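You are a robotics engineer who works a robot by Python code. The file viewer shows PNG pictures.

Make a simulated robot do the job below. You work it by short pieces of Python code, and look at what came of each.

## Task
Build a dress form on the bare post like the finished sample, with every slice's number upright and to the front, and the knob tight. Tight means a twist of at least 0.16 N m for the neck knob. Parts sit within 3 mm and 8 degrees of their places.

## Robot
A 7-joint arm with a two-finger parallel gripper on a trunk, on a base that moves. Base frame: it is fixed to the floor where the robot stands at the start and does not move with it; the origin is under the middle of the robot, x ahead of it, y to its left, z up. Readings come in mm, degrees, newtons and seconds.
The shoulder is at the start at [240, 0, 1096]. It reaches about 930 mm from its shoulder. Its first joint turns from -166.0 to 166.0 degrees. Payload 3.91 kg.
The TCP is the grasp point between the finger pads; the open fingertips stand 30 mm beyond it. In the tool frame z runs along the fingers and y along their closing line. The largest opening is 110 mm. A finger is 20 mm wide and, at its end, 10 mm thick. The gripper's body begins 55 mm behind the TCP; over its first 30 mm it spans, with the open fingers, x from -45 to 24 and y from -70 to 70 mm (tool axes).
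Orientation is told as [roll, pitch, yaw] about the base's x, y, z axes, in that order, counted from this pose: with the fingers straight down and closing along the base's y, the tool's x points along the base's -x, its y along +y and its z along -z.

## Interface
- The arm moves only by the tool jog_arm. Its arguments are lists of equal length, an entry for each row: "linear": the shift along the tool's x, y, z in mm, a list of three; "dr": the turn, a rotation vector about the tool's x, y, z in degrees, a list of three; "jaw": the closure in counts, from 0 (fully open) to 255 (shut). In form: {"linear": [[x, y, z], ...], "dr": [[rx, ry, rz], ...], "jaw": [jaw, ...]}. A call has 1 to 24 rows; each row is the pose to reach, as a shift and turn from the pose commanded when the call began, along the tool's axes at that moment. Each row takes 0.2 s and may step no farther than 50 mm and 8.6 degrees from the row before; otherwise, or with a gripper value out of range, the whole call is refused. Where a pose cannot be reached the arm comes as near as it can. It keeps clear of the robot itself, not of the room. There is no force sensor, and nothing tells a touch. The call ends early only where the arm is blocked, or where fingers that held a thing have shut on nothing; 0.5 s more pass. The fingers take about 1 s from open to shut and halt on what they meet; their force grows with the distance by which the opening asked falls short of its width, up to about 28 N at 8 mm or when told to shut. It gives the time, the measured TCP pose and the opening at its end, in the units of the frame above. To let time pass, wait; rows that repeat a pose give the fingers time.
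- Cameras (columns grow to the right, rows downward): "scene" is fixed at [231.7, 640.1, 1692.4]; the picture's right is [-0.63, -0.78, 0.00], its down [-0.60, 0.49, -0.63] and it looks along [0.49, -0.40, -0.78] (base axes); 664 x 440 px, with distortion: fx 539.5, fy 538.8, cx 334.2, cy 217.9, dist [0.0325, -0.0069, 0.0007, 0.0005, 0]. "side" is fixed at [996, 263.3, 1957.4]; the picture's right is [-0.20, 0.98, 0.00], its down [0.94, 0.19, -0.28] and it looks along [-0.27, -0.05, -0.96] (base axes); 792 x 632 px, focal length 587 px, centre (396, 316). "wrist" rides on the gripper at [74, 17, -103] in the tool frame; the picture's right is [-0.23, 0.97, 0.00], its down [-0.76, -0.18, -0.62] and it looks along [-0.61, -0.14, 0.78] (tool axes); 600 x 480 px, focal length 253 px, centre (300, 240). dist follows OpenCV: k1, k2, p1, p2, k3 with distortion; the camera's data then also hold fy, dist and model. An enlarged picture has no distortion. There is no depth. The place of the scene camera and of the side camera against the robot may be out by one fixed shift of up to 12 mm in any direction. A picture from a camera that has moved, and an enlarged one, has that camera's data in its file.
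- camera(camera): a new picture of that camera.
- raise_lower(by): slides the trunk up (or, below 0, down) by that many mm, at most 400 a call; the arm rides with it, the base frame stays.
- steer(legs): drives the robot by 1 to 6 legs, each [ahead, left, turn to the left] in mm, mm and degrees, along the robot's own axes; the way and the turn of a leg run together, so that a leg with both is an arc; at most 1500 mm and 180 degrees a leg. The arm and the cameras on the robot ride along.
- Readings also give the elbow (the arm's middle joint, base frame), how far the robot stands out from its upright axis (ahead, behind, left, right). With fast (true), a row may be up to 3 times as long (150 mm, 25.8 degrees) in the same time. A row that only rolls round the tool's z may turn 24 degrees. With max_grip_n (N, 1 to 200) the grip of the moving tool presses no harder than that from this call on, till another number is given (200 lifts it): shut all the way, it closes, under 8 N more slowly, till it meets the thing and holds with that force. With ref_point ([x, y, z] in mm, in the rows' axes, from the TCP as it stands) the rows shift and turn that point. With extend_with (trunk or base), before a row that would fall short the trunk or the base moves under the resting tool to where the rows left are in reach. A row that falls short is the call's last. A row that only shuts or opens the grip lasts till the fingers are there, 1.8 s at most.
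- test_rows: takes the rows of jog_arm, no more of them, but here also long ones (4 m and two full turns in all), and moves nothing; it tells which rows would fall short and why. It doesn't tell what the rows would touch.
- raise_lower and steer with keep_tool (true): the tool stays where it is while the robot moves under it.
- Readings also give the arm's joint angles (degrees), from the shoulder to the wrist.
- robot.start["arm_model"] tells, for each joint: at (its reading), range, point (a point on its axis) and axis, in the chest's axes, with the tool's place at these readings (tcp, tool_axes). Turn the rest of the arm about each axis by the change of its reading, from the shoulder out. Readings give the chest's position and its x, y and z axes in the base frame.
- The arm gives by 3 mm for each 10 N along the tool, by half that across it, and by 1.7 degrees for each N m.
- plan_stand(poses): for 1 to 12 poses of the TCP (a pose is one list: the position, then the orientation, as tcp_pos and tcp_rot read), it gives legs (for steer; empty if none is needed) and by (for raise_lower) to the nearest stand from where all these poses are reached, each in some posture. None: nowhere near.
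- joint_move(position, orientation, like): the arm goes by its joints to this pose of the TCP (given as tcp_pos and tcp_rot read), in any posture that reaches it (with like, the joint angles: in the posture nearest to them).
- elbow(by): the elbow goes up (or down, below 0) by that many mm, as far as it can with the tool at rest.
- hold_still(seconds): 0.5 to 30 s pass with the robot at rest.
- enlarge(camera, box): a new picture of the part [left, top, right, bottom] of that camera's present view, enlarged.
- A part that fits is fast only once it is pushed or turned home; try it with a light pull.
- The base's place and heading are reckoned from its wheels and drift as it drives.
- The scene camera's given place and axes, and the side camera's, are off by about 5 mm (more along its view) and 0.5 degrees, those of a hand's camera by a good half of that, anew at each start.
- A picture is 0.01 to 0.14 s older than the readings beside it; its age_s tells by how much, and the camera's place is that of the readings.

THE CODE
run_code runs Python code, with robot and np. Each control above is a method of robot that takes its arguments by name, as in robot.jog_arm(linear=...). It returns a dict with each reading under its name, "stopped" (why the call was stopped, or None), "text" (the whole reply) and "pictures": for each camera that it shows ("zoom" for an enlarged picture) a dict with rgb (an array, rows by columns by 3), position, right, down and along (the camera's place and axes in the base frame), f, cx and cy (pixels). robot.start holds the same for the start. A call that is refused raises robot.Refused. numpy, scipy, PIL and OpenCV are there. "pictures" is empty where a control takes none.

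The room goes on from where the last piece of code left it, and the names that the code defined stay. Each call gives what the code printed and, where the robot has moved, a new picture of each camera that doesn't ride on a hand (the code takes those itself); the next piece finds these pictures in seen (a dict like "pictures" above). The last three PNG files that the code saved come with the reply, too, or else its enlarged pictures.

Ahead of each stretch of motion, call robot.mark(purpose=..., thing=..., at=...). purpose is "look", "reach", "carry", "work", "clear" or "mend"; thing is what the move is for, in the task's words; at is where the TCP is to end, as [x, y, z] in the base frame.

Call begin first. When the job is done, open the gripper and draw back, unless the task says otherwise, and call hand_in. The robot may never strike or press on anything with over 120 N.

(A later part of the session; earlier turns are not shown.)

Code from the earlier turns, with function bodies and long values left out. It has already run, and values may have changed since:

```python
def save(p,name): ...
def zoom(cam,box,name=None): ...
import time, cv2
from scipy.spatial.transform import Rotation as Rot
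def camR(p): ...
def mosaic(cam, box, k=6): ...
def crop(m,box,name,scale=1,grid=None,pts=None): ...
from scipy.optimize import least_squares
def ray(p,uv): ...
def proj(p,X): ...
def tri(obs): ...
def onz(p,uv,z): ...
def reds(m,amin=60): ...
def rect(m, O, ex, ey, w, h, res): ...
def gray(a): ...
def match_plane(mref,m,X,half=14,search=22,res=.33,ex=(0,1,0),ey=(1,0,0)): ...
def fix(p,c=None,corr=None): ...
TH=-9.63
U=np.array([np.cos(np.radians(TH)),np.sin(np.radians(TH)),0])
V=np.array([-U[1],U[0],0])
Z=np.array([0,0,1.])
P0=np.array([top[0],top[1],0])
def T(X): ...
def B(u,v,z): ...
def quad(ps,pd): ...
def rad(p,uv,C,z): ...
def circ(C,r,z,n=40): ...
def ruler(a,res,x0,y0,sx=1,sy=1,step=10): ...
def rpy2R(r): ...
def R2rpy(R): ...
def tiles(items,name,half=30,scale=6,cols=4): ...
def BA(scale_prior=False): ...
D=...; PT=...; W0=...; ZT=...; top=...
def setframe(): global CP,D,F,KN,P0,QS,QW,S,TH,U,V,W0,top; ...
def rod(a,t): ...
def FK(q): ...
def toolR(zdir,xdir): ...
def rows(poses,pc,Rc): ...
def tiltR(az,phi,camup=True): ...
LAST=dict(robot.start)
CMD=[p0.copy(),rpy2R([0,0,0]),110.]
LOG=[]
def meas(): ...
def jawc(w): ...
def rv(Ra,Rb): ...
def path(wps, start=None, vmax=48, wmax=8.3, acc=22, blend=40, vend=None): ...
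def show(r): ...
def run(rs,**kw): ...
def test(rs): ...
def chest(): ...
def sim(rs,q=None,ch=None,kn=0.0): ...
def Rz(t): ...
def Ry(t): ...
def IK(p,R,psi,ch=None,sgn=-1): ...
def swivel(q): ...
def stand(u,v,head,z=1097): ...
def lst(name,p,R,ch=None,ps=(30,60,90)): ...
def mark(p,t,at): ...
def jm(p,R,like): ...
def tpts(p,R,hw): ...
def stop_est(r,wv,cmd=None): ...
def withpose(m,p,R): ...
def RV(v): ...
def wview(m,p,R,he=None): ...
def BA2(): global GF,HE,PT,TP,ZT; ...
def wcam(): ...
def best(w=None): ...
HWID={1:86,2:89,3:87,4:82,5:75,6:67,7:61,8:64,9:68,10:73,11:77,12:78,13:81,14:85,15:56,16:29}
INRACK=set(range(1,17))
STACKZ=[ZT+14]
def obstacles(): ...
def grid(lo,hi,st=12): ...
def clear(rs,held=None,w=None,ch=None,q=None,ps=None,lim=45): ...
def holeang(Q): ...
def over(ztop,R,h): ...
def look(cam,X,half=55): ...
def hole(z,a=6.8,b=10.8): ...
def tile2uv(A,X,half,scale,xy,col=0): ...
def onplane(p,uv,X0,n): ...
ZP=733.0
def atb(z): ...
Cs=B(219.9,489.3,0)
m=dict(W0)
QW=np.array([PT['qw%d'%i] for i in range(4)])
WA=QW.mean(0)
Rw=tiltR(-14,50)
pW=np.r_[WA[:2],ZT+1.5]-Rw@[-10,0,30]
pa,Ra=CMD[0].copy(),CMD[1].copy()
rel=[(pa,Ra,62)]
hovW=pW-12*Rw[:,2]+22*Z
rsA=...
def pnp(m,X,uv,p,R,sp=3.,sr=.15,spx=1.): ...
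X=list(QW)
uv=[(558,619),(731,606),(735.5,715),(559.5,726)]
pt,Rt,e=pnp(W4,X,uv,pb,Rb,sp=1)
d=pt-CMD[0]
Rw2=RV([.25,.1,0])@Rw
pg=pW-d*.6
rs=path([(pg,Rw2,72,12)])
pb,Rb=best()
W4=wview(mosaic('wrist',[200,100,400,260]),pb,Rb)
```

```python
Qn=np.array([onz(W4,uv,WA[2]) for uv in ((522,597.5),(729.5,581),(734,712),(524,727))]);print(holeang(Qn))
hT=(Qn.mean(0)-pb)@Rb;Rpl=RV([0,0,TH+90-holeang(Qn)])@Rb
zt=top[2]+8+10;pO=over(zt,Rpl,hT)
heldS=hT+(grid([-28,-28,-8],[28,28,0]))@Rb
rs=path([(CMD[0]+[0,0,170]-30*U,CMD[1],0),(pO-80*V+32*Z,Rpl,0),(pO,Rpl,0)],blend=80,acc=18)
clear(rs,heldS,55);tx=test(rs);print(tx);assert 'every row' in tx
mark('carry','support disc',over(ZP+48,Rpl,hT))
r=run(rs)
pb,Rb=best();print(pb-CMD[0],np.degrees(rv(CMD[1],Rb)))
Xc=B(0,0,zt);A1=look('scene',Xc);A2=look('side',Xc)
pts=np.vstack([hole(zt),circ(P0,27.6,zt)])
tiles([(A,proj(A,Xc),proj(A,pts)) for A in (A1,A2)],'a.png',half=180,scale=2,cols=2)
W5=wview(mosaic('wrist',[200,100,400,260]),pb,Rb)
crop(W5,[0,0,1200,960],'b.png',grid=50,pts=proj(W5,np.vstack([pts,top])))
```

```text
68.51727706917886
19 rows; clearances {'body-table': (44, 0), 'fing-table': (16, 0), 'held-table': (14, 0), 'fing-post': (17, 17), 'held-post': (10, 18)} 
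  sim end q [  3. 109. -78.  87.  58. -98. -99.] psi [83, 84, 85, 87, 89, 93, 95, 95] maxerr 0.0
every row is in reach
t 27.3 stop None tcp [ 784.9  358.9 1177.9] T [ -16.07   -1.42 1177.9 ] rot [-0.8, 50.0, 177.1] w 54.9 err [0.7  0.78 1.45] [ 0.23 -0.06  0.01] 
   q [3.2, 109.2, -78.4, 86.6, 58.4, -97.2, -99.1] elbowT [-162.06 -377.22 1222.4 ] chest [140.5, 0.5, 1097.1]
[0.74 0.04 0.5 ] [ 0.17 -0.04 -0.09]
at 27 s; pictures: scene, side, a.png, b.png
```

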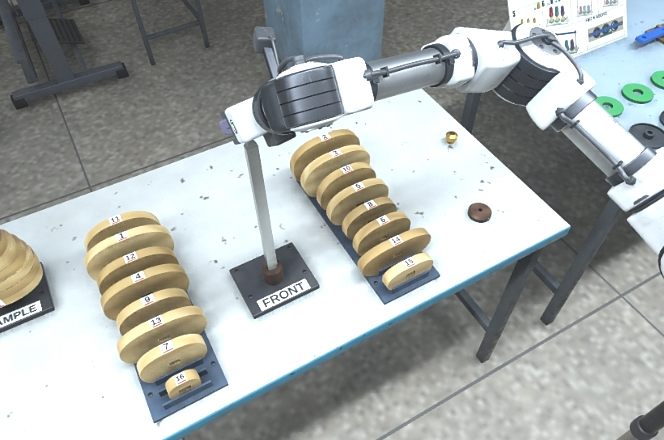

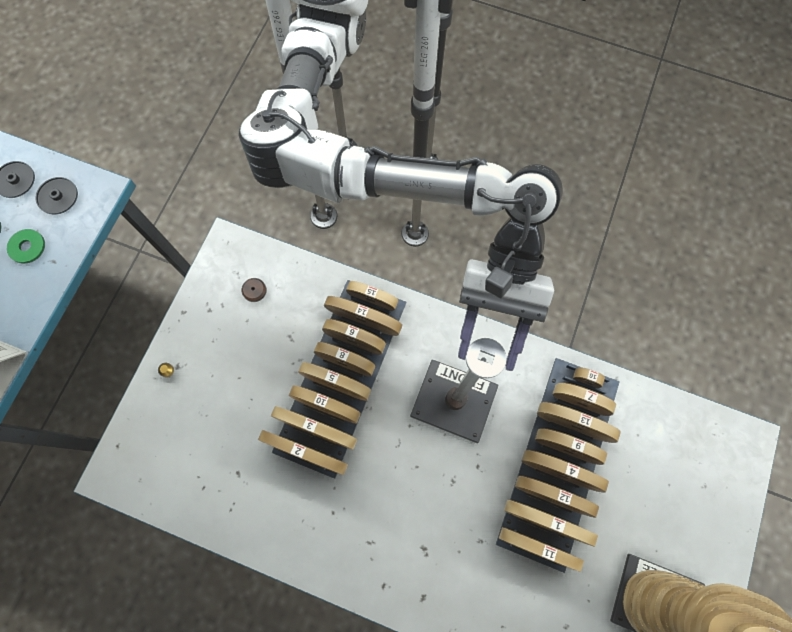

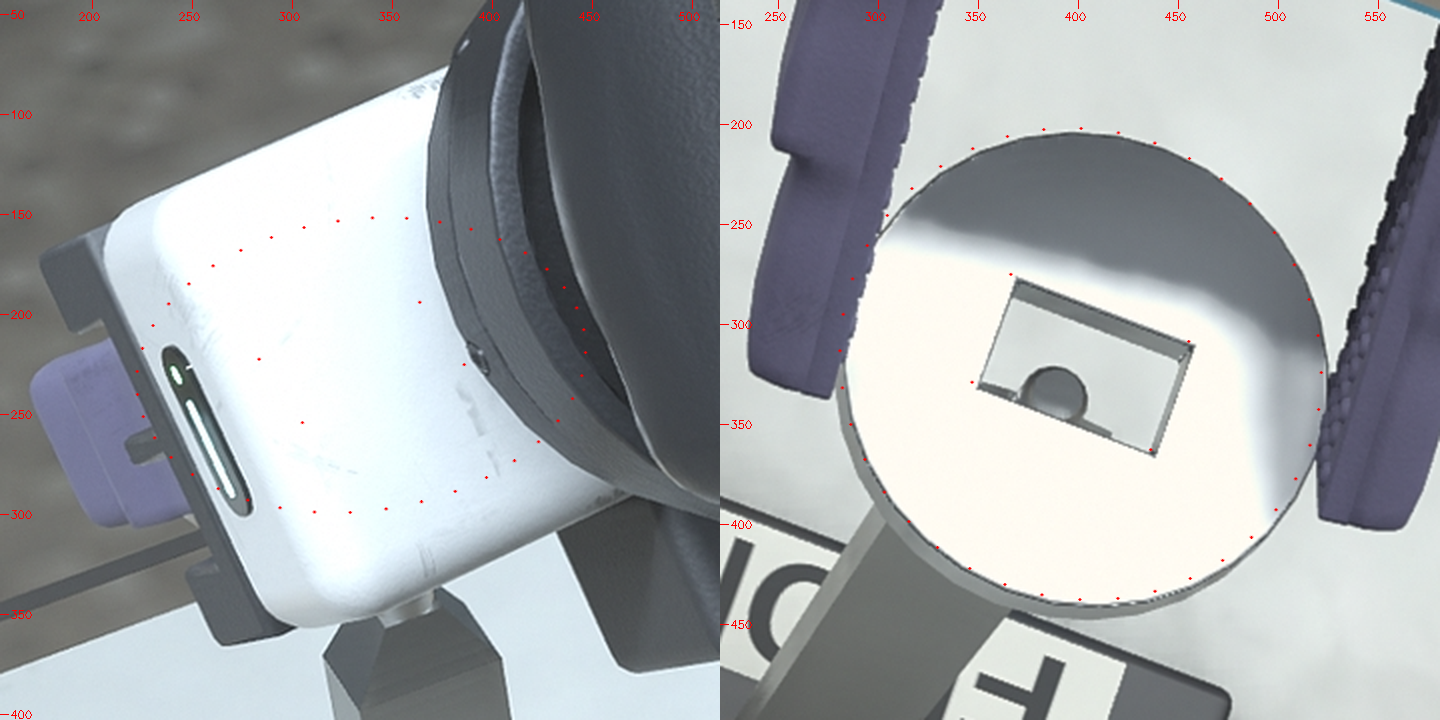

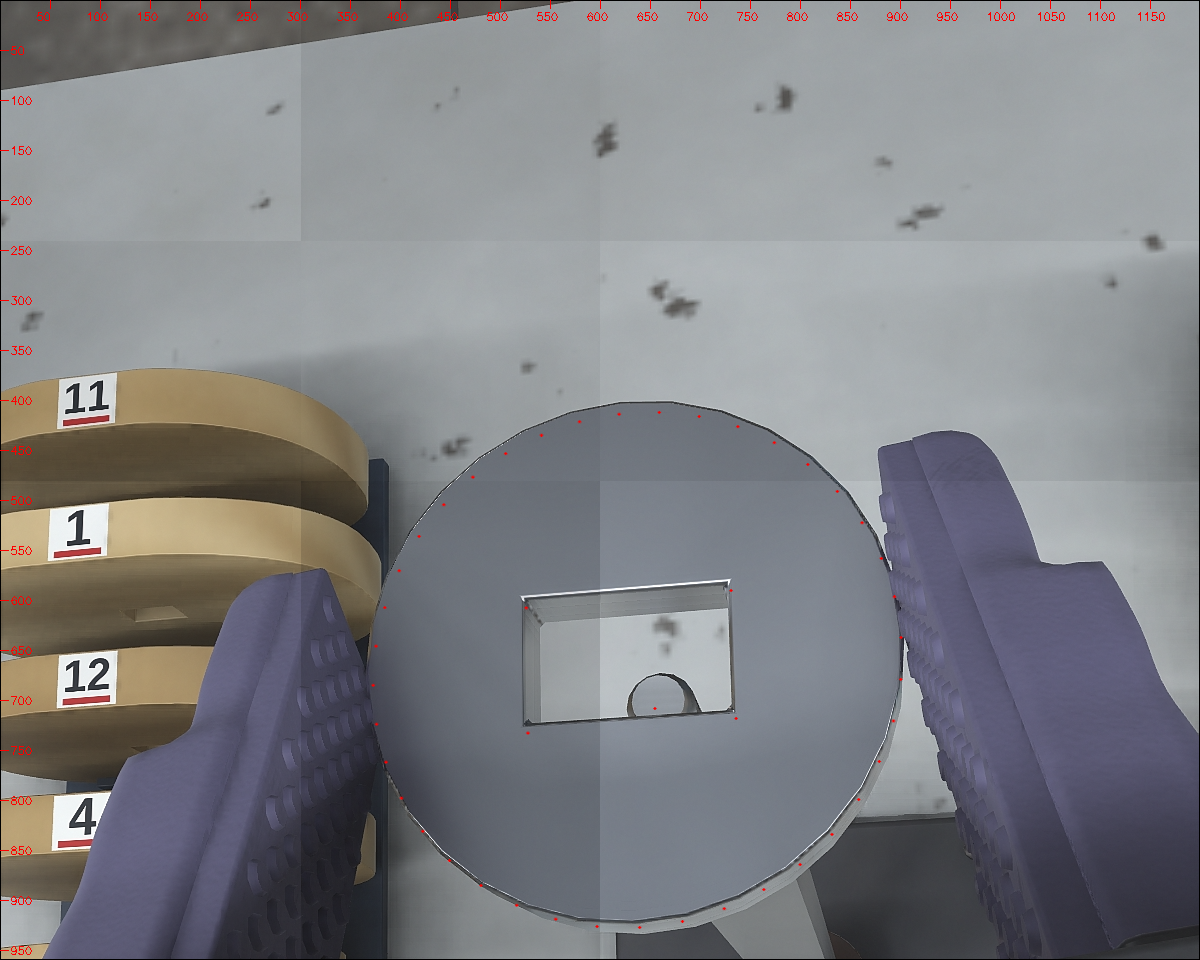

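```python
pa=CMD[0]-.4*U-.65*V;Ra=CMD[1].copy();zb=zt-8
dr_=-.2*U-.45*V
rs=path([(atb(top[2]+2),Ra,0,8),(atb(1098),Ra,0,12),(atb(ZP+54)+dr_,Ra,0,34),(atb(ZP+40.6)+dr_,Ra,0,8)],blend=4,acc=12)
clear(rs,None,55)
r=run(rs)
pb,Rb=best();print(pb-CMD[0],np.degrees(rv(CMD[1],Rb)))
A2=look('side',B(0,0,ZP+48));A1=look('scene',B(0,0,ZP+48))
pts=np.vstack([circ(P0,27.6,ZP+48)])
tiles([(A,proj(A,B(0,0,ZP+48)),proj(A,pts)) for A in (A1,A2)],'a.png',half=180,scale=2,cols=2)
```

```text
17 rows; clearances {'fing-post': (16, 6), 'body-post': (37, 16), 'cam-post': (22, 8), 'fing-plate': (42, 16)} 
  sim end q [   3.   82. -106.   91.   31.  -82.  -76.] psi [96, 96, 96, 96, 96, 96, 96] maxerr 0.0
t 31.1 stop None tcp [783.7 358.  802.1] T [-17.1   -2.51 802.1 ] rot [-0.7, 50.0, 177.2] w 54.9 err [ 0.27  0.86 -0.09] [ 0.17 -0.05  0.04] 
   q [2.8, 81.5, -105.4, 91.0, 30.4, -82.2, -76.2] elbowT [-145.48 -368.58 1032.1 ] chest [140.3, -0.1, 1094.9]
[ 0.13  0.54 -0.32] [ 0.06 -0.07 -0.04]
at 31 s; pictures: scene, side, a.png
```

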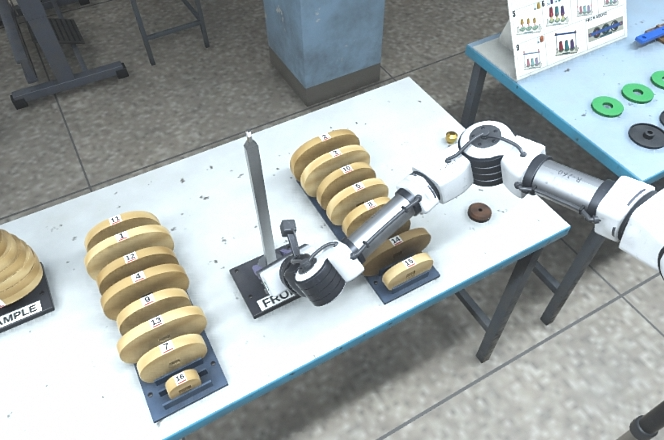

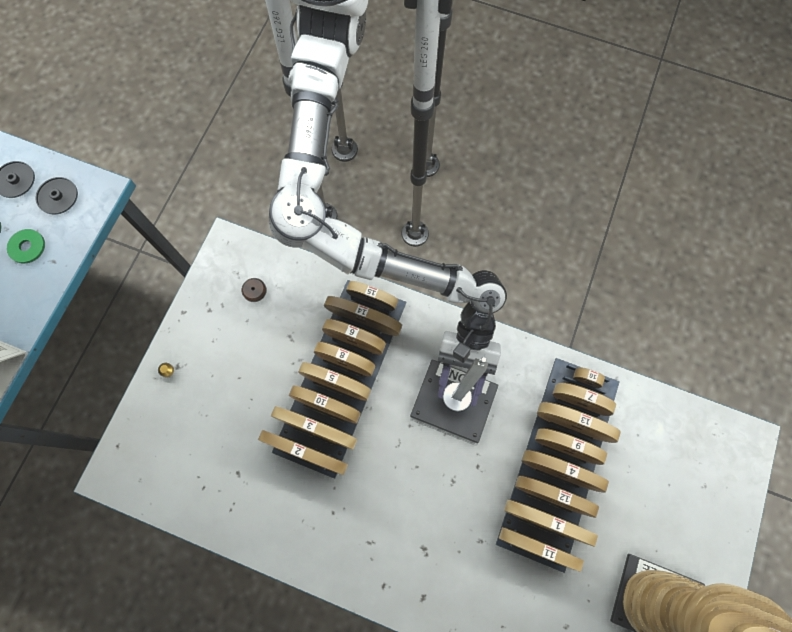

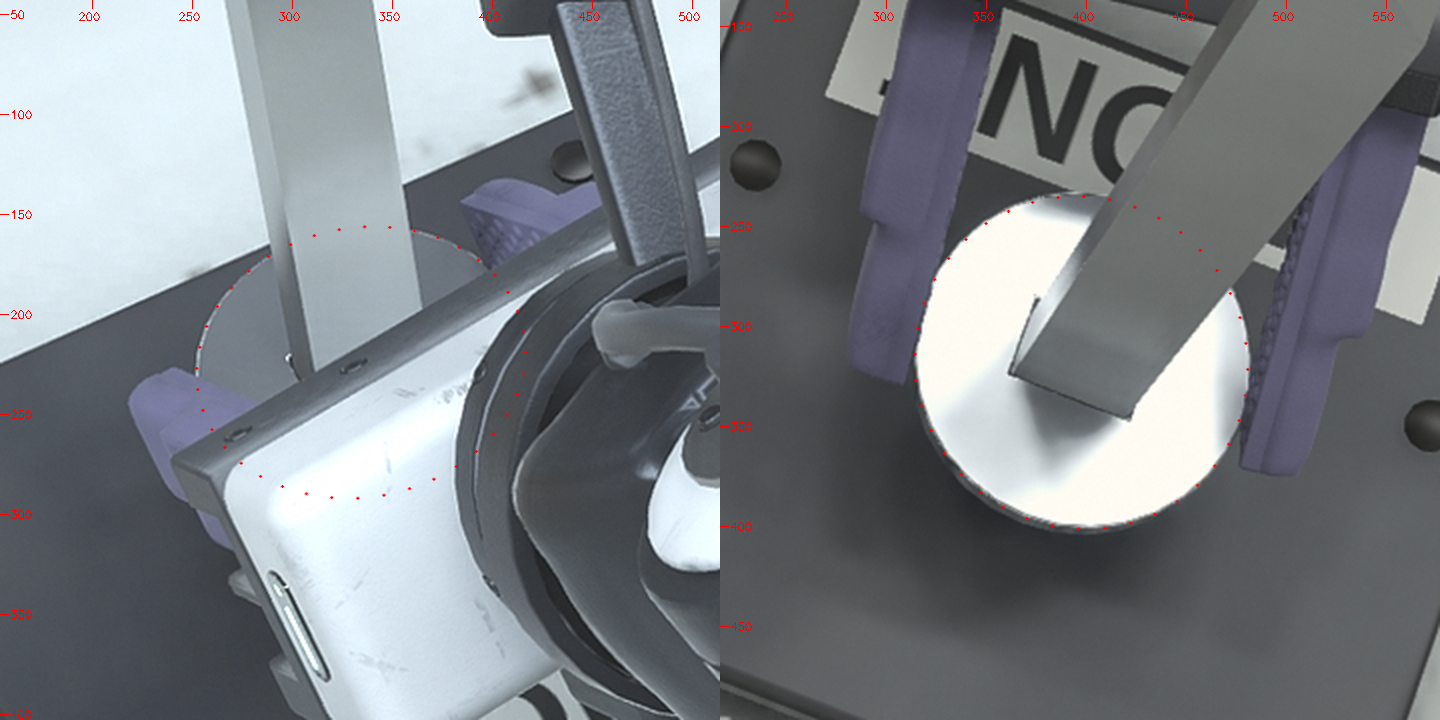

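```python
RPK=toolR(-Z,-V);RPL=toolR(U,-V)
def pitchR(a): return RV(V*a)@RPL   # a degrees down from level
DD={1:58,2:60,3:57,4:54.6,5:51.6,6:47.6,7:44.5,8:47.5,9:52.3,10:61.5,11:68.5,12:59.5,13:47.7,14:36.2,15:28.5,16:26.6}
def depth(n): return min(DD[n]-11,34) if n>1 else DD[1]-32
def pickp(n): t=T(PT['r%d'%n]);return B(t[0]+7.6,t[1],t[2]-.3+30-depth(n))
def hd(n): return 30-depth(n)+DD[n]   # hole centre along tool z
def seat(n): return ZP+48+21*(n-1)
def relz(n): return seat(n)+10.5+(19.5 if n>1 else .6)
ZO=top[2]+10+10.5
def heldpts(n):
    a=np.linspace(0,2*np.pi,24,endpoint=False);H=T(PT['r%d'%n])[2]-ZT-8;z0=30-depth(n)
    return np.vstack([np.c_[k*HWID[n]*np.cos(a),np.full(24,y),z0+H/2+k*H/2*np.sin(a)] for y in(-10.5,10.5) for k in(.2,.4,.6,.8,1.05)])
def carry_path(n,start):
    t=T(pickp(n));sg=np.sign(t[1]);pO=B(-hd(n),0,ZO)
    return path([(start[0]+30*Z,RPK,0,25),(B(t[0],t[1],t[2]+125),RPK,0),(B(.45*t[0]+10,sg*215,1120),pitchR(38),0),(B(10,sg*125,ZO+32),pitchR(4),0),(pO+8*Z+sg*25*V+6*U,RPL,0),(pO,RPL,0)],start=start,blend=45)
def reach_path(n,start):
    t=T(pickp(n));sg=np.sign(t[1]);s0=T(start[0]);zh=max(t[2]+depth(n)+25,905 if t[0]>0 else 885)
    return path([(B(s0[0]+5,sg*75,max(s0[2]+25,870)),pitchR(42),33),(B(min(t[0],.3*t[0]-35),sg*190,max(zh+35,(s0[2]+zh)/2)),pitchR(78),33),(B(t[0],t[1],zh+15),RPK,33),(B(t[0],t[1],t[2]+depth(n)+8),RPK,33),(pickp(n),RPK,33,16)],start=start,blend=35)
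def down_path(n,start,d=np.zeros(3),R=None):
    R=RPL if R is None else R;f=lambda z:B(-hd(n),0,z)+d
    return path([(f(ZO-8),R,0,8),(f(1108),R,0,14),(f(min(relz(n)+14,1107)),R,0,40),(f(relz(n)),R,0,9)] if relz(n)<1100 else [(f(ZO-8),R,0,8),(f(relz(n)),R,0,10)],start=start,blend=4,acc=14)
def outp(n): return B(-(max(DD[n],DD.get(n-1,0))+30+7),0,relz(n))
def hideprint(): pass
STL=stand(-495,255,-40);STR=stand(-488,-200,-40)
sv=set(INRACK);q=None
for n in range(1,17):
    chh=STL if n==1 or n>10 else STR
    print('--- slice',n)
    if n in(1,2,11): q=IK(pickp(n),RPK,80,chh)[0]
    else:
        rs=reach_path(n,[outp(n-1),RPL,27]);INRACK.discard(n);clear(rs,ch=chh,q=q,lim=40);sm=sim(rs,q,chh);q=sm[-1][0];print('  j4max',max(x[0][3] for x in sm).round())
    INRACK.discard(n)
    rs=carry_path(n,[pickp(n),RPK,0]);clear(rs,heldpts(n),21,ch=chh,q=q,lim=40);sm=sim(rs,q,chh);q=sm[-1][0];print('  j4max',max(x[0][3] for x in sm).round())
    rs=down_path(n,list(rs[-1]))+[(outp(n),RPL,27)];sm=sim(rs,q,chh);q=sm[-1][0];print('  down',len(rs),q.round(),'err',round(max(x[3] for x in sm),1));STACKZ[0]=seat(n)+21
INRACK=sv;STACKZ[0]=ZP+48
sd=fix(seen['side'],'side');crop(sd,[0,0,792,632],'a.png',pts=proj(sd,circ(STL[0]-140*STL[1][:,0],340,0)))
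```

```text
0. -35. -56.] psi [80, 80, 80, 79, 71, 62, 64] maxerr 0.0
  j4max 136.0
  down 16 [ 101.   52. -123.  116.   31.    7.  -79.] err 0.0
--- slice 2
18 rows; clearances {'fing-s3': (19, 0), 'held-table': (22, 0), 'held-s3': (29, 0), 'held-rack-1': (0, 0), 'held-post': (10, 17), 'fing-post': (16, 16)} 
  sim end q [   0.  100.  -81.  141.   14. -111.    2.] psi [80, 80, 80, 81, 86, 94, 97] maxerr 0.0
  j4max 142.0
  down 15 [  -1.   66. -129.  128.  -39. -111.   12.] err 0.0
--- slice 3
18 rows; clearances {'fing-stack': (1, 0), 'fing-s10': (8, 17)} 
  sim end q [  4.  78. -79.  63.  74. -94. -63.] psi [80, 76, 72, 71, 73, 74, 74] maxerr 0.0
  j4max 144.0
18 rows; clearances {'fing-s10': (19, 0), 'held-table': (22, 0), 'held-s10': (29, 0), 'held-rack-1': (0, 0), 'held-post': (10, 17), 'fing-post': (14, 16)} 
  sim end q [  -1.   94.  -79.  140.    9. -111.   -4.] psi [74, 74, 73, 74, 78, 87, 90] maxerr 0.0
  j4max 142.0
  down 15 [   3.   63. -126.  130.  -42. -108.    6.] err 0.0
--- slice 4
17 rows; clearances {'fing-stack': (1, 0), 'elbow-s15': (36, 5), 'fore-post': (39, 11), 'fing-s12': (8, 16), 'fing-s9': (9, 16)} 
  sim end q [-53.  75. -60.  37.  57. -95. -36.] psi [73, 60, 65, 58, 57, 57, 57] maxerr 0.0
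  j4max 133.0
18 rows; clearances {'fing-s9': (19, 0), 'fing-s12': (17, 0), 'held-table': (22, 0), 'held-s9': (29, 0), 'held-s12': (29, 2), 'held-rack1': (0, 0), 'held-post': (10, 17), 'fing-post': (11, 16)} 
  sim end q [  -1.   94.  -79.  140.    9. -111.   -4.] psi [57, 58, 65, 75, 85, 90, 90] maxerr 0.0
  j4max 140.0
  down 14 [   3.   63. -123.  133.  -40. -108.    3.] err 0.0
--- slice 5
17 rows; clearances {'fing-stack': (0, 0), 'fing-s10': (8, 16), 'fing-s8': (9, 16), 'fing-rack-1': (38, 16)} 
  sim end q [  18.   64.  -74.   91.   64. -105.  -54.] psi [73, 67, 61, 58, 61, 61, 61] maxerr 0.0
  j4max 145.0
18 rows; clearances {'fing-s8': (19, 0), 'fing-s10': (14, 0), 'held-table': (22, 0), 'held-s8': (29, 0), 'held-s10': (29, 2), 'held-rack-1': (0, 0), 'held-post': (10, 17), 'fing-post': (9, 16)} 
  sim end q [  -3.   83.  -75.  140.    1. -111.  -16.] psi [61, 61, 60, 60, 66, 75, 78] maxerr 0.0
  j4max 141.0
  down 14 [   1.   68. -121.  135.  -35. -111.    5.] err 0.0
--- slice 6
16 rows; clearances {'fing-stack': (0, 0), 'fing-s8': (8, 15), 'fing-s14': (10, 15), 'fing-rack-1': (29, 15)} 
  sim end q [  32.   60.  -82.  113.   65. -108.  -45.] psi [78, 71, 64, 61, 61, 61, 61] maxerr 0.0
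  j4max 146.0
18 rows; clearances {'fing-s8': (18, 0), 'fing-s14': (19, 0), 'held-table': (23, 0), 'held-s8': (29, 2), 'held-s14': (29, 0), 'held-rack-1': (0, 0), 'held-post': (10, 17), 'fing-post': (6, 16)} 
  sim end q [  -2.   87.  -77.  139.    4. -111.  -12.] psi [61, 63, 63, 64, 70, 79, 82] maxerr 0.0
  j4max 141.0
  down 13 [  -1.   73. -119.  136.  -31. -114.    6.] err 0.0
--- slice 7
16 rows; clearances {'fing-stack': (0, 0), 'fing-s13': (8, 15), 'fing-s16': (13, 15), 'fing-rack1': (23, 15)} 
  sim end q [ -41.   63.  -69.   79.   59. -103.   -9.] psi [81, 75, 70, 61, 57, 57, 57] maxerr 0.0
  j4max 138.0
18 rows; clearances {'fing-s13': (14, 0), 'fing-s16': (24, 0), 'held-table': (23, 0), 'held-s13': (29, 2), 'held-s16': (29, 0), 'held-rack1': (0, 0), 'held-post': (10, 17), 'fing-post': (4, 16)} 
  sim end q [   1.   99.  -81.  139.   13. -108.    1.] psi [57, 58, 69, 80, 91, 96, 96] maxerr 0.0
  j4max 139.0
  down 13 [   1.   70. -115.  138.  -31. -111.    1.] err 0.0
--- slice 8
17 rows; clearances {'fing-stack': (0, 0), 'fing-rack-1': (28, 16)} 
  sim end q [  25.   61.  -78.  102.   63. -107.  -50.] psi [77, 69, 60, 57, 60, 60, 60] maxerr 0.0
  j4max 146.0
18 rows; clearances {'held-table': (23, 0), 'held-rack-1': (0, 0), 'held-post': (10, 17), 'fing-post': (5, 16)} 
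  sim end q [  -2.   85.  -76.  139.    3. -111.  -13.] psi [60, 62, 62, 62, 68, 78, 81] maxerr 0.0
  j4max 141.0
  down 12 [  -0.   74. -113.  140.  -27. -113.    2.] err 0.0
--- slice 9
16 rows; clearances {'fing-stack': (0, 0), 'fing-s13': (8, 15), 'fing-rack1': (36, 15)} 
  sim end q [ -94.   66.   54.   56.  -49. -103.  -70.] psi [79, 33, -12, -40, -48, -48, -48] maxerr 0.0
  j4max 140.0
18 rows; clearances {'fing-s13': (19, 0), 'held-table': (22, 0), 'held-s13': (29, 0), 'held-rack1': (0, 0), 'held-post': (10, 17), 'fing-post': (9, 16)} 
  sim end q [-98.  35.  28. 140. -44. -73. -96.] psi [-48, -47, -37, -28, -20, -17, -16] maxerr 0.0
  j4max 140.0
  down 12 [-108.   -4.   31.  142.  -54.  -64.  -56.] err 0.0
--- slice 10
17 rows; clearances {'fing-stack': (0, 0), 'fore-stack': (-8, 16)} 
  sim end q [ -63.   66.   69.   78.  -62. -104. -128.] psi [2, -26, -42, -54, -59, -59, -59] maxerr 11.9
  j4max 147.0
18 rows; clearances {'fore-stack': (-2, 0), 'held-table': (22, 0), 'held-rack-1': (0, 0), 'held-post': (10, 17), 'fing-post': (18, 16)} 
  sim end q [-123.   50.   55.  141.  -46.  -58. -113.] psi [-59, -59, -59, -59, -53, -42, -39] maxerr 0.0
  j4max 142.0
  down 11 [-155.   -7.   76.  144.  -53.  -71.  -56.] err 0.0
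--- slice 11
18 rows; clearances {'held-table': (22, 0), 'held-rack1': (0, 0), 'held-post': (10, 17), 'fing-post': (25, 16)} 
  sim end q [ 80.  72. -70. 134.  50. -33. -55.] psi [80, 80, 80, 80, 72, 64, 65] maxerr 0.0
  j4max 137.0
  down 11 [ 97.  62. -95. 138.  42. -20. -66.] err 0.0
--- slice 12
17 rows; clearances {'fing-stack': (6, 6), 'cam-stack': (35, 10), 'fore-stack': (29, 16)} 
  sim end q [   9.   91. -101.   77.   94.  -80.  -53.] psi [66, 77, 92, 99, 99, 99, 99] maxerr 0.0
  j4max 143.0
18 rows; clearances {'fore-stack': (39, 0), 'held-table': (22, 0), 'held-rack1': (0, 0), 'held-post': (10, 17), 'fing-post': (16, 16)} 
  sim end q [ 83.  88. -78. 133.  32. -23. -27.] psi [99, 99, 101, 102, 93, 83, 83] maxerr 0.0
  j4max 136.0
  down 10 [ 95.  74. -95. 139.  19. -16. -34.] err 0.0
--- slice 13
16 rows; clearances {'fing-stack': (5, 6), 'cam-stack': (21, 10), 'fing-rack1': (34, 15)} 
  sim end q [  21.  109. -116.  112.  100.  -60.  -36.] psi [80, 109, 115, 121, 121, 121, 121] maxerr 0.0
  j4max 143.0
18 rows; clearances {'held-table': (22, 0), 'held-rack1': (0, 0), 'held-post': (10, 17), 'fing-post': (6, 16)} 
  sim end q [ 82.  93. -81. 132.  21. -21. -13.] psi [121, 121, 119, 117, 105, 90, 89] maxerr 0.0
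  j4max 135.0
  down 9 [ 92.  80. -93. 138.  10. -16. -19.] err 0.0
--- slice 14
16 rows; clearances {'fing-stack': (1, 0), 'body-stack': (39, 8), 'fing-s15': (13, 14), 'fing-rack-1': (26, 15)} 
  sim end q [  49.   98. -117.   65.  109.  -70. -110.] psi [87, 117, 109, 114, 117, 117, 117] maxerr 0.0
  j4max 138.0
18 rows; clearances {'fing-s15': (21, 0), 'held-table': (23, 0), 'held-s15': (29, 0), 'held-rack-1': (0, 0), 'held-post': (10, 17), 'fing-post': (4, 16)} 
  sim end q [  83.  122.  -93.  131.  143.   26. -118.] psi [117, 116, 108, 98, 95, 119, 120] maxerr 0.0
  j4max 131.0
  down 8 [  87.  113. -102.  137.  133.   29. -121.] err 0.0
--- slice 15
16 rows; clearances {'fing-stack': (0, 0), 'fing-rack-1': (18, 15)} 
  sim end q [  56.  100. -119.   75.  109.  -66. -109.] psi [118, 120, 111, 116, 119, 119, 119] maxerr 0.0
  j4max 137.0
18 rows; clearances {'fing-rack-1': (35, 0), 'held-table': (23, 0), 'held-rack-1': (0, 0), 'fing-post': (4, 16), 'held-post': (10, 17), 'body-stack': (40, 17)} 
  sim end q [  83.  123.  -94.  131.  142.   26. -116.] psi [119, 119, 110, 100, 97, 117, 122] maxerr 0.0
  j4max 131.0
  down 7 [  85.  117. -100.  136.  135.   30. -118.] err 0.0
--- slice 16
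17 rows; clearances {'fing-post': (31, 2), 'fing-stack': (0, 0), 'fing-rack1': (10, 16)} 
  sim end q [  28.  110. -118.  130.   88.  -56.  -23.] psi [121, 120, 117, 118, 121, 121, 121] maxerr 35.9
  j4max 137.0
18 rows; clearances {'fing-rack1': (28, 0), 'held-table': (24, 0), 'held-rack1': (0, 0), 'body-stack': (25, 15), 'fing-post': (4, 16), 'held-post': (10, 17), 'fing-stack': (37, 17)} 
  sim end q [ 81.  93. -81. 131.  22. -21. -14.] psi [121, 123, 119, 117, 104, 90, 89] maxerr 0.0
  j4max 139.0
  down 5 [ 86.  88. -84. 135.  18. -20. -16.] err 0.0
at 31 s; pictures: a.png
```

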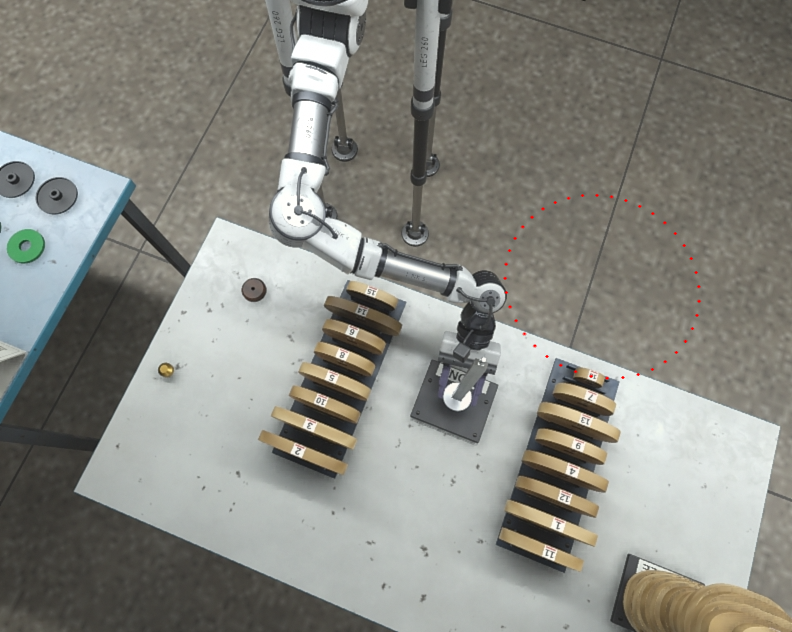

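```python
def basec(ch=None): c,Rc=ch or chest();return (c-140*Rc[:,0])*[1,1,0]
def leg_to(st):
    c,Rc=chest();d=Rc.T@(basec(st)-basec());th=np.radians(Rot.from_matrix(Rc.T@st[1]).as_euler('xyz',degrees=True)[2])
    if abs(th)<.02: return [round(float(d[0])),round(float(d[1])),0.]
    Vm=np.array([[np.sin(th),-(1-np.cos(th))],[1-np.cos(th),np.sin(th)]])/th;a=np.linalg.solve(Vm,d[:2]);return [round(float(a[0])),round(float(a[1])),round(float(np.degrees(th)),1)]
def along_leg(leg,t):
    c,Rc=chest();th=np.radians(leg[2])*t+1e-9;Vm=np.array([[np.sin(th),-(1-np.cos(th))],[1-np.cos(th),np.sin(th)]])/th
    b=basec()+Rc@np.r_[Vm@np.array(leg[:2])*t,0];Rr=RV([0,0,leg[2]*t]);b0=basec();return (lambda X:b+Rr@(X-b0)),Rr
def clear_drive(leg,p,R,w,q,held=None):
    c,Rc=chest()
    for t in np.linspace(0,1,6):
        f,Rr=along_leg(leg,t);print(round(t,2),'tcp',T(f(p)).round(),'base',T(f(basec())).round(),end=' ');clear([(f(p),Rr@R,w)],held,ch=(f(c),Rr@Rc),q=q,lim=90)
ST=stand(-532,135,-35);leg=leg_to(ST);print(leg)
pa,Ra=CMD[0].copy(),CMD[1].copy();Rtr=RV([0,0,35])@RPK
rsA=path([(pa-40*U+40*Z,Ra,74),(B(-125,5,960),Rtr,33)],start=[pa,Ra,74],blend=40)
clear(rsA);print(test(rsA));clear_drive(leg,rsA[-1][0],Rtr,33,sim(rsA)[-1][0])
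```

```text
[-120, 727, -35.0]
13 rows; clearances {'fing-post': (26, 0), 'cam-post': (33, 0)} 
  sim end q [  -5.   77.  -63.   83.   72. -114.  -35.] psi [95, 87, 77, 68, 61, 61] maxerr 0.0
every row is in reach
0.0 tcp [-125.    5.  960.] base [-728. -488.    0.] 1 rows; clearances {'body-post': (59, 0), 'fing-post': (88, 0), 'cam-post': (85, 0), 'wrist-post': (75, 0), 'fore-post': (77, 0)} 
  sim end q [  -5.   77.  -63.   83.   72. -114.  -35.] psi [61, 61] maxerr 0.0
0.2 tcp [-109.   70.  960.] base [-768. -346.   -0.] 1 rows; clearances {'body-post': (77, 0), 'cam-post': (58, 0), 'wrist-post': (75, 0), 'fore-post': (69, 0)} 
  sim end q [  -5.   77.  -63.   83.   72. -114.  -35.] psi [61, 61] maxerr 0.0
0.4 tcp [-85. 132. 960.] base [-790. -201.   -0.] 1 rows; clearances {'cam-post': (54, 0), 'fore-post': (70, 0)} 
  sim end q [  -5.   77.  -63.   83.   72. -114.  -35.] psi [61, 61] maxerr 0.0
0.6 tcp [-54. 191. 960.] base [-794.  -54.   -0.] 1 rows; clearances {'cam-post': (83, 0), 'fore-post': (79, 0)} 
  sim end q [  -5.   77.  -63.   83.   72. -114.  -35.] psi [61, 61] maxerr 0.0
0.8 tcp [-16. 245. 960.] base [-781.   93.   -0.] 1 rows; clearances {} 
  sim end q [  -5.   77.  -63.   83.   72. -114.  -35.] psi [61, 61] maxerr 0.0
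1.0 tcp [ 28. 295. 960.] base [-749.  237.   -0.] 1 rows; clearances {} 
  sim end q [  -5.   77.  -63.   83.   72. -114.  -35.] psi [61, 61] maxerr 0.0
at 31 s; pictures: scene, side
```

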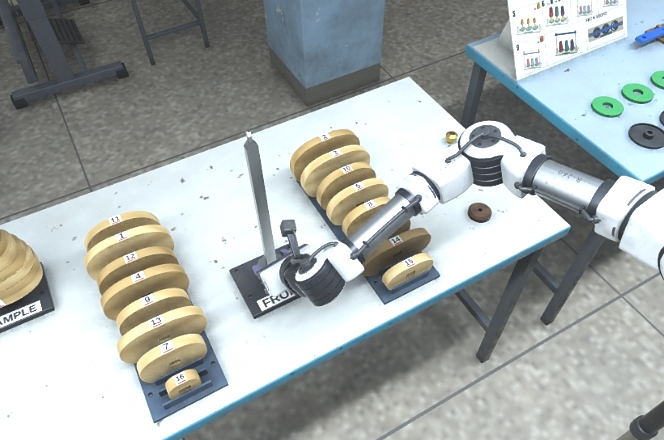

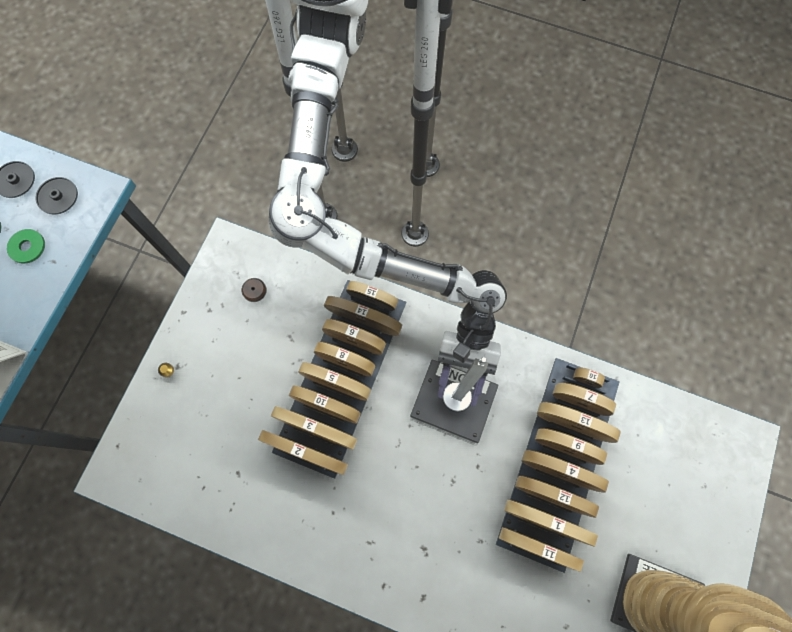

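```python
rsA=path([(pa-45*U+35*Z,Ra,74),(B(-145,0,915),Rtr,33)],start=[pa,Ra,74],blend=40)
clear(rsA)
mark('clear','support disc',rsA[-1][0])
r=run([(pa,Ra,74)]+rsA)
def drive(leg):
    c,Rc=chest();pl=Rc.T@(CMD[0]-c);Rl=Rc.T@CMD[1]
    r=robot.steer(legs=[leg]);LAST.update(r);c,Rc=chest();CMD[0]=c+Rc@pl;CMD[1]=Rc@Rl;show(r);print(r['robot x, y, heading'],'shoulder',T(c+100*Rc[:,0]));return r
mark('reach','slice 1',pickp(1))
r=drive(leg);print(r['text'])
save(wcam(),'a.png')
```

```text
13 rows; clearances {'fing-post': (26, 0), 'cam-post': (35, 0)} 
  sim end q [  -3.   72.  -66.   88.   69. -112.  -32.] psi [94, 87, 77, 67, 60, 60] maxerr 0.0
t 34.8 stop None tcp [657.7 382.8 914.7] T [-145.48    0.56  914.7 ] rot [-0.2, 0.1, 115.2] w 33.7 err [-0.37  0.64 -0.3 ] [-0.01 -0.22 -0.04] 
   q [0.5, 82.2, -78.6, 88.2, 81.6, -101.0, -29.2] elbowT [-144.95 -357.53 1053.7 ] chest [139.3, 0.5, 1096.7]
t 40.9 stop None tcp [862.2 641.5 913.4] T [ 12.2  290.19 913.4 ] rot [-0.2, 0.0, 79.3] w 33.7 err [-0.07  1.76 -1.53] [-0.04 -0.18  0.06] 
   q [0.5, 82.2, -78.6, 88.1, 81.5, -101.0, -29.2] elbowT [-198.91    3.24 1056.7 ] chest [218.2, 635.9, 1096.5]
[103.8, 717.6, -36.1] shoulder [-531.83  131.26 1096.52]
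t: 40.9
tcp_pos: [862.2, 641.5, 913.4]
tcp_rot: [-0.2, 0.0, 79.3]
gripper_width: 33.7
joint angles: [0.5, 82.2, -78.6, 88.1, 81.5, -101.0, -29.2]
elbow: [605.5, 394.5, 1056.7]
trunk travel left (down, up): [-612.0, 70.0]
robot x, y, heading: [103.8, 717.6, -36.1]
stands out: [718.0, 340.0, 430.0, 340.0]
chest position: [218.2, 635.9, 1096.5]
chest axes: [[0.809, -0.5878, 0.0002], [0.5878, 0.809, 0.0002], [-0.0003, 0.0, 1.0]]
at 41 s; pictures: scene, side, a.png
```

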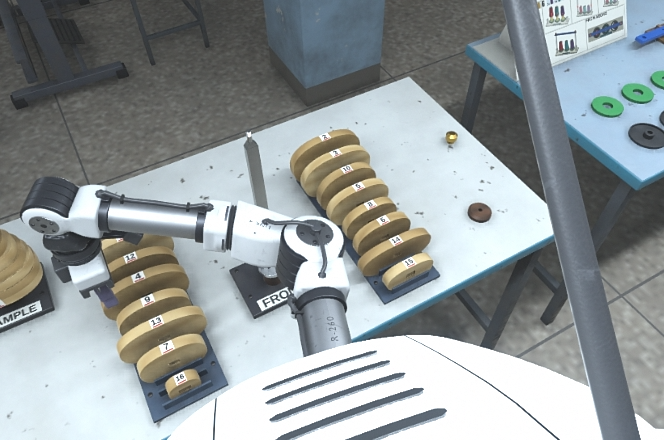

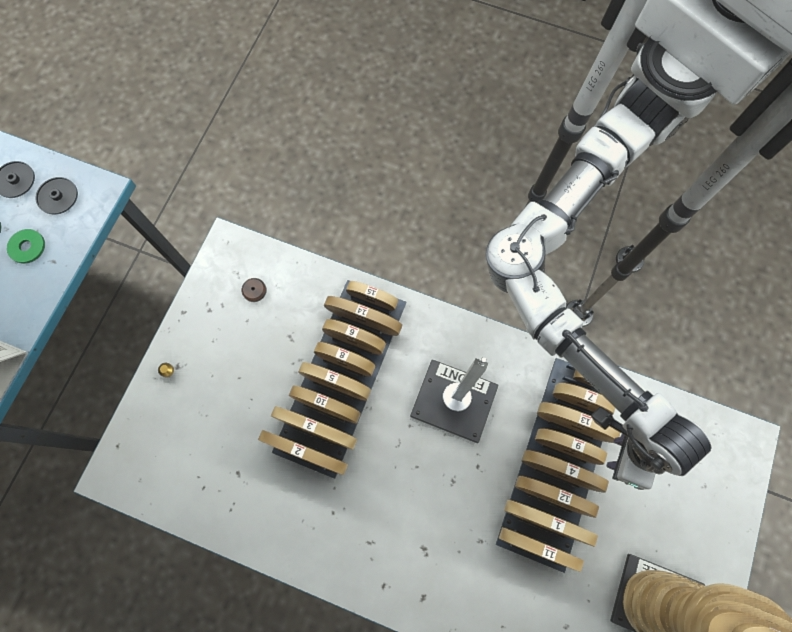

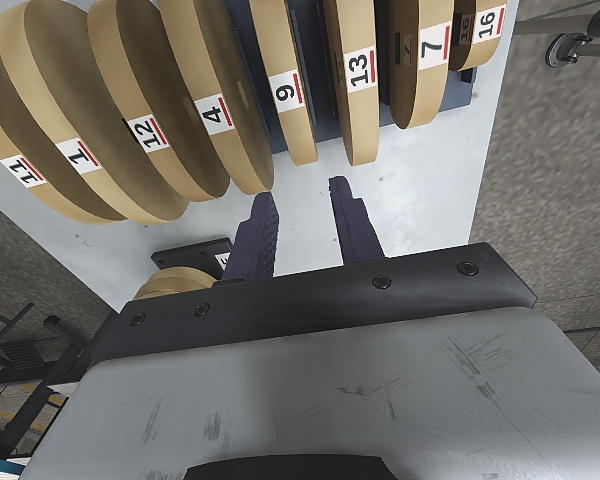

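```python
GR=np.eye(3);GT=np.zeros(3)
def meas(): return GR@np.array(LAST['tcp_pos'])+GT,GR@rpy2R(LAST['tcp_rot'])
def chest():
    u,_,vt=np.linalg.svd(np.array(LAST['chest axes']).T);return GR@np.array(LAST['chest position'])+GT,GR@u@vt
def ests():
    L=[(GR@p+GT,GR@R) for p,R in stop_est(LAST,wcam())];c,Rc=chest();pf,Rf,_,_=FK(LAST['joint angles']);return L+[(c+Rc@pf-[0,0,1.],Rc@Rf)]
def best():
    L=ests();return np.mean([p for p,R in L]+[CMD[0]],0),Rot.from_matrix([R for p,R in L]).mean().as_matrix()
def show(r):
    p,R=meas()
    print('t',r['t'],'stop',r['stopped'],'T',T(p).round(1),'w',r['gripper_width'],'err',(p-CMD[0]).round(1),np.degrees(rv(CMD[1],R)),'q',np.round(r['joint angles']),'psi',round(swivel(r['joint angles'])),'elbowT',T(GR@r['elbow']+GT).round(),'chest z',r['chest position'][2])
def locate(box=(0,0,600,260)):
    pb,Rb=best();m=wview(mosaic('wrist',list(box)),pb,Rb);rr=reds(m,400);H,Wd=m['rgb'].shape[:2];p,R=pb,Rb
    for it,tol in enumerate((20,4)):
        X=[];uv=[];v=wview(m,p,R)
        for n in INRACK:
            Xn=PT['r%d'%n]
            if (Xn-v['position'])@v['along']<20: continue
            cand=[(np.linalg.norm(onz(v,c,Xn[2])-Xn),c,np.linalg.norm(onz(v,c+h,Xn[2])-onz(v,c-h,Xn[2]))) for c,h,a in rr]
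            cand=[x for x in cand if abs(x[2]-(17.7 if n<16 else 14.6))<1.2]
            if not cand: continue
            d,c,L=min(cand,key=lambda x:x[0])
            if d<tol:
                # centroid of the projected bar versus projection of its centre
                Q=proj(v,np.array([Xn+a*8.8*V+b*1.1*U for a,b in((1,1),(1,-1),(-1,-1),(-1,1))])).astype(np.float32);M=cv2.moments(Q)
                X.append(Xn);uv.append(c-(np.array([M['m10'],M['m01']])/M['m00']-proj(v,Xn)))
        p,R,e=pnp(m,X,uv,pb,Rb,sp=20,sr=1.)
    print(len(X),'labels, rms px',round(e,2),'true-reading',p-pb,np.degrees(rv(Rb,R)));return p,R,pb,Rb,m
def regauge(p,R,pb,Rb,dz=True):
    global GR,GT
    Y=RV([0,0,np.degrees(rv(Rb,R))[2]]);t=p-Y@pb
    if not dz: t[2]=0
    GR=Y@GR;GT=Y@GT+t;CMD[0]=Y@CMD[0]+t;CMD[1]=Y@CMD[1]
for p,R in ests(): print(p-CMD[0],np.degrees(rv(CMD[1],R)))
p,R,pb,Rb,m=locate()
for i in (1,4,6,8):
    c0,part,b,a=LOG[i];ch=(np.array(b['chest position']),np.array(b['chest axes']).T)
    print(round(swivel(a['joint angles'])),[round(swivel(sim(part,b['joint angles'],ch,kn)[-1][0])) for kn in(0,.005,.01,.02,.04)])
sc=fix(seen['scene'],'scene');print(ray(sc,(560,150)),ray(sc,(620,400)))
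```

```text
[-0.07  1.76 -1.53] [-0.04 -0.18  0.06]
[-0.61  2.54  0.69] [-0.06  0.04 -0.08]
[-0.19  1.1  -2.41] [-0.1  -0.14 -0.07]
8 labels, rms px 0.31 true-reading [ 0.12  0.83 -0.97] [-0.08  0.12  0.31]
84 [81, 82, 83, 86, 89]
83 [83, 84, 84, 84, 84]
95 [95, 94, 94, 94, 93]
76 [60, 61, 62, 64, 67]
(array([ 233.1 ,  643.85, 1685.23]), array([ 0.28, -0.72, -0.64])) (array([ 233.1 ,  643.85, 1685.23]), array([-0.03, -0.54, -0.84]))
at 41 s; pictures: 290_zoom.png, 291_zoom.png, 292_zoom.png
```

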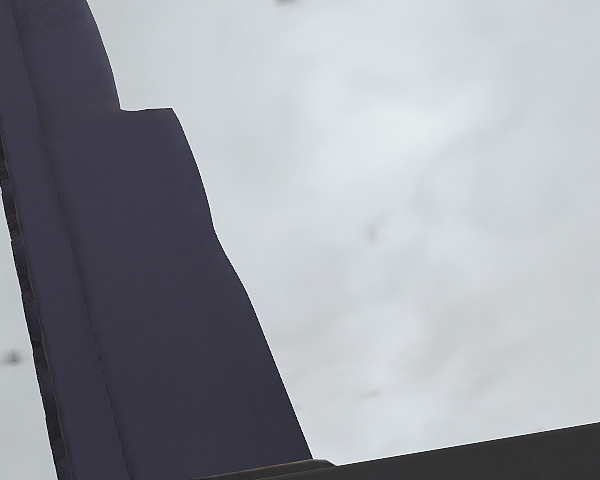

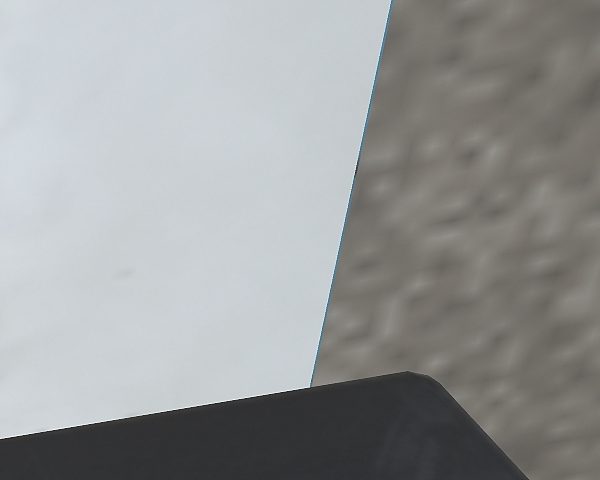

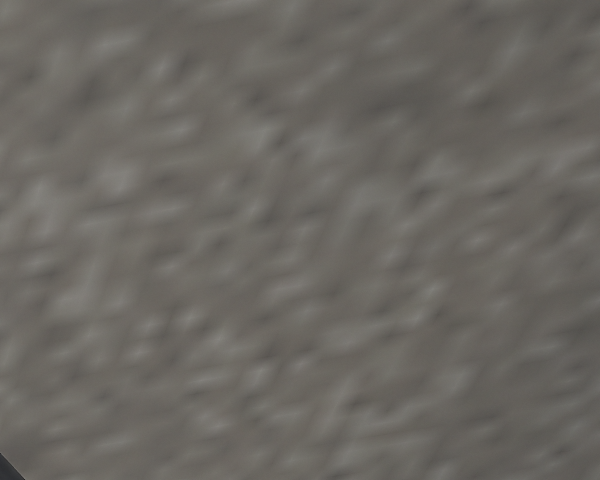

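```python
regauge(p,R,pb,Rb,dz=False);CMD[0]=p+[0,0,.5]
X=onplane(W5,(157,613),PT['r1']-2.9*U,U);print('hole1',T(X)-T(PT['r1']))
DD[1]=57
n=1;t=T(pickp(n))
rs=path([(B(t[0]-15,t[1]+5,915),RPK,33),(B(t[0],t[1],t[2]+depth(n)+8),RPK,33),(pickp(n),RPK,33,14)],blend=18)
INRACK.discard(1);clear(rs);tx=test(rs);print(tx);assert 'every row' in tx
print(T(np.array([x[0] for x in rs]))-t)
```

```text
hole1 [ -2.9   -2.09 -52.14]
8 rows; clearances {'fing-s11': (9, 7), 'fing-s12': (13, 6)} 
  sim end q [-16.  83. -80.  40.  78. -91. -61.] psi [77, 78, 78, 78] maxerr 0.0
every row is in reach
[[-132.93   45.29   62.27]
 [-100.11   34.08   62.61]
 [ -58.33   19.81   63.03]
 [ -17.6     5.9    61.42]
 [  -2.73    0.91   37.51]
 [  -0.14    0.05   23.66]
 [   0.      0.     10.78]
 [   0.      0.      0.  ]]
at 41 s; pictures: scene, side
```

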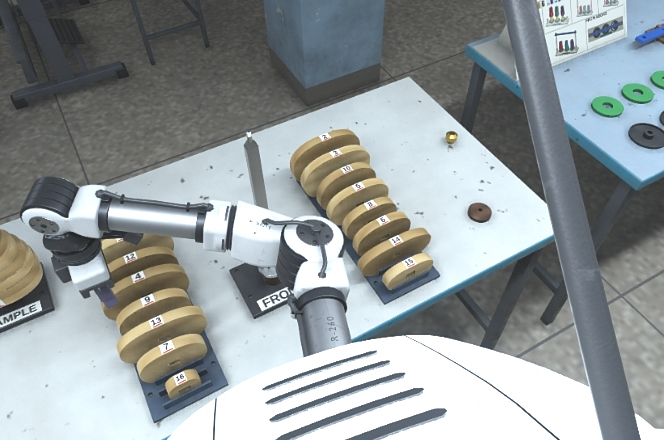

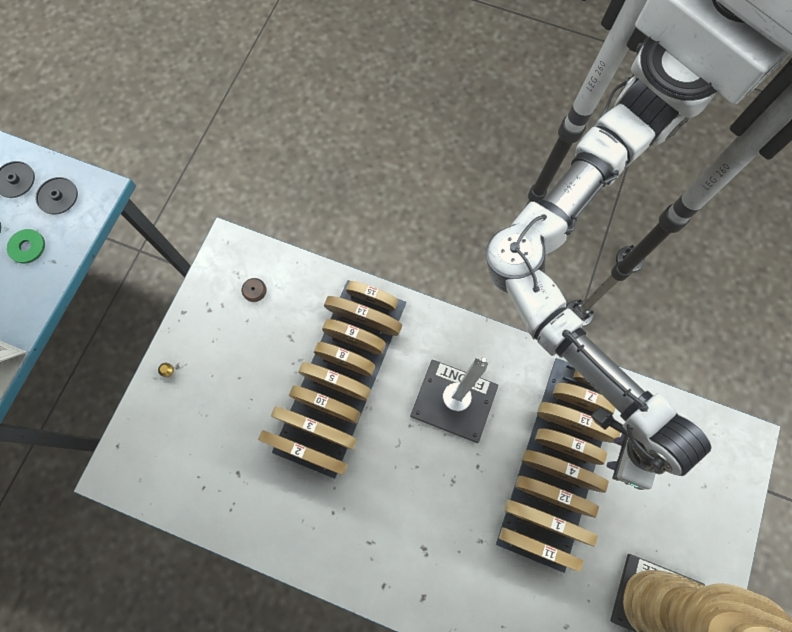

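```python
rs=path([(B(t[0],t[1],915),RPK,33),(B(t[0],t[1],905),RPK,33,30),(pickp(n),RPK,33,15)],blend=22)
print(T(np.array([x[0] for x in rs]))-t)
mark('reach','slice 1',pickp(1))
r=run(rs+[(pickp(n),RPK,0)])
p,R,pb,Rb,m=locate();print(T(p)-t)
crop(m,[0,0,3600,1560],'a.png',scale=.4)
A2=look('side',pickp(n));save(A2,'b.png')
```

```text
[[-132.81   45.27   62.26]
 [ -99.71   33.99   62.56]
 [ -57.72   19.67   62.94]
 [ -18.56    6.32   63.3 ]
 [  -0.56    0.19   52.9 ]
 [  -0.     -0.     39.03]
 [  -0.     -0.     25.16]
 [  -0.     -0.     11.3 ]
 [  -0.     -0.      0.  ]]
t 43.9 stop None T [159.9 240.3 852.9] w 20.9 err [-0.3  0.2  1.4] [-0.13 -0.18 -0.13] q [-15.  83. -79.  40.  76. -91. -61.] psi 77 elbowT [-173.   97. 1054.] chest z 1096.0
3 labels, rms px 0.25 true-reading [ 0.03 -1.24  0.01] [0.17 0.13 0.04]
[-0.27 -1.23  0.55]
at 44 s; pictures: scene, side, a.png, b.png
```

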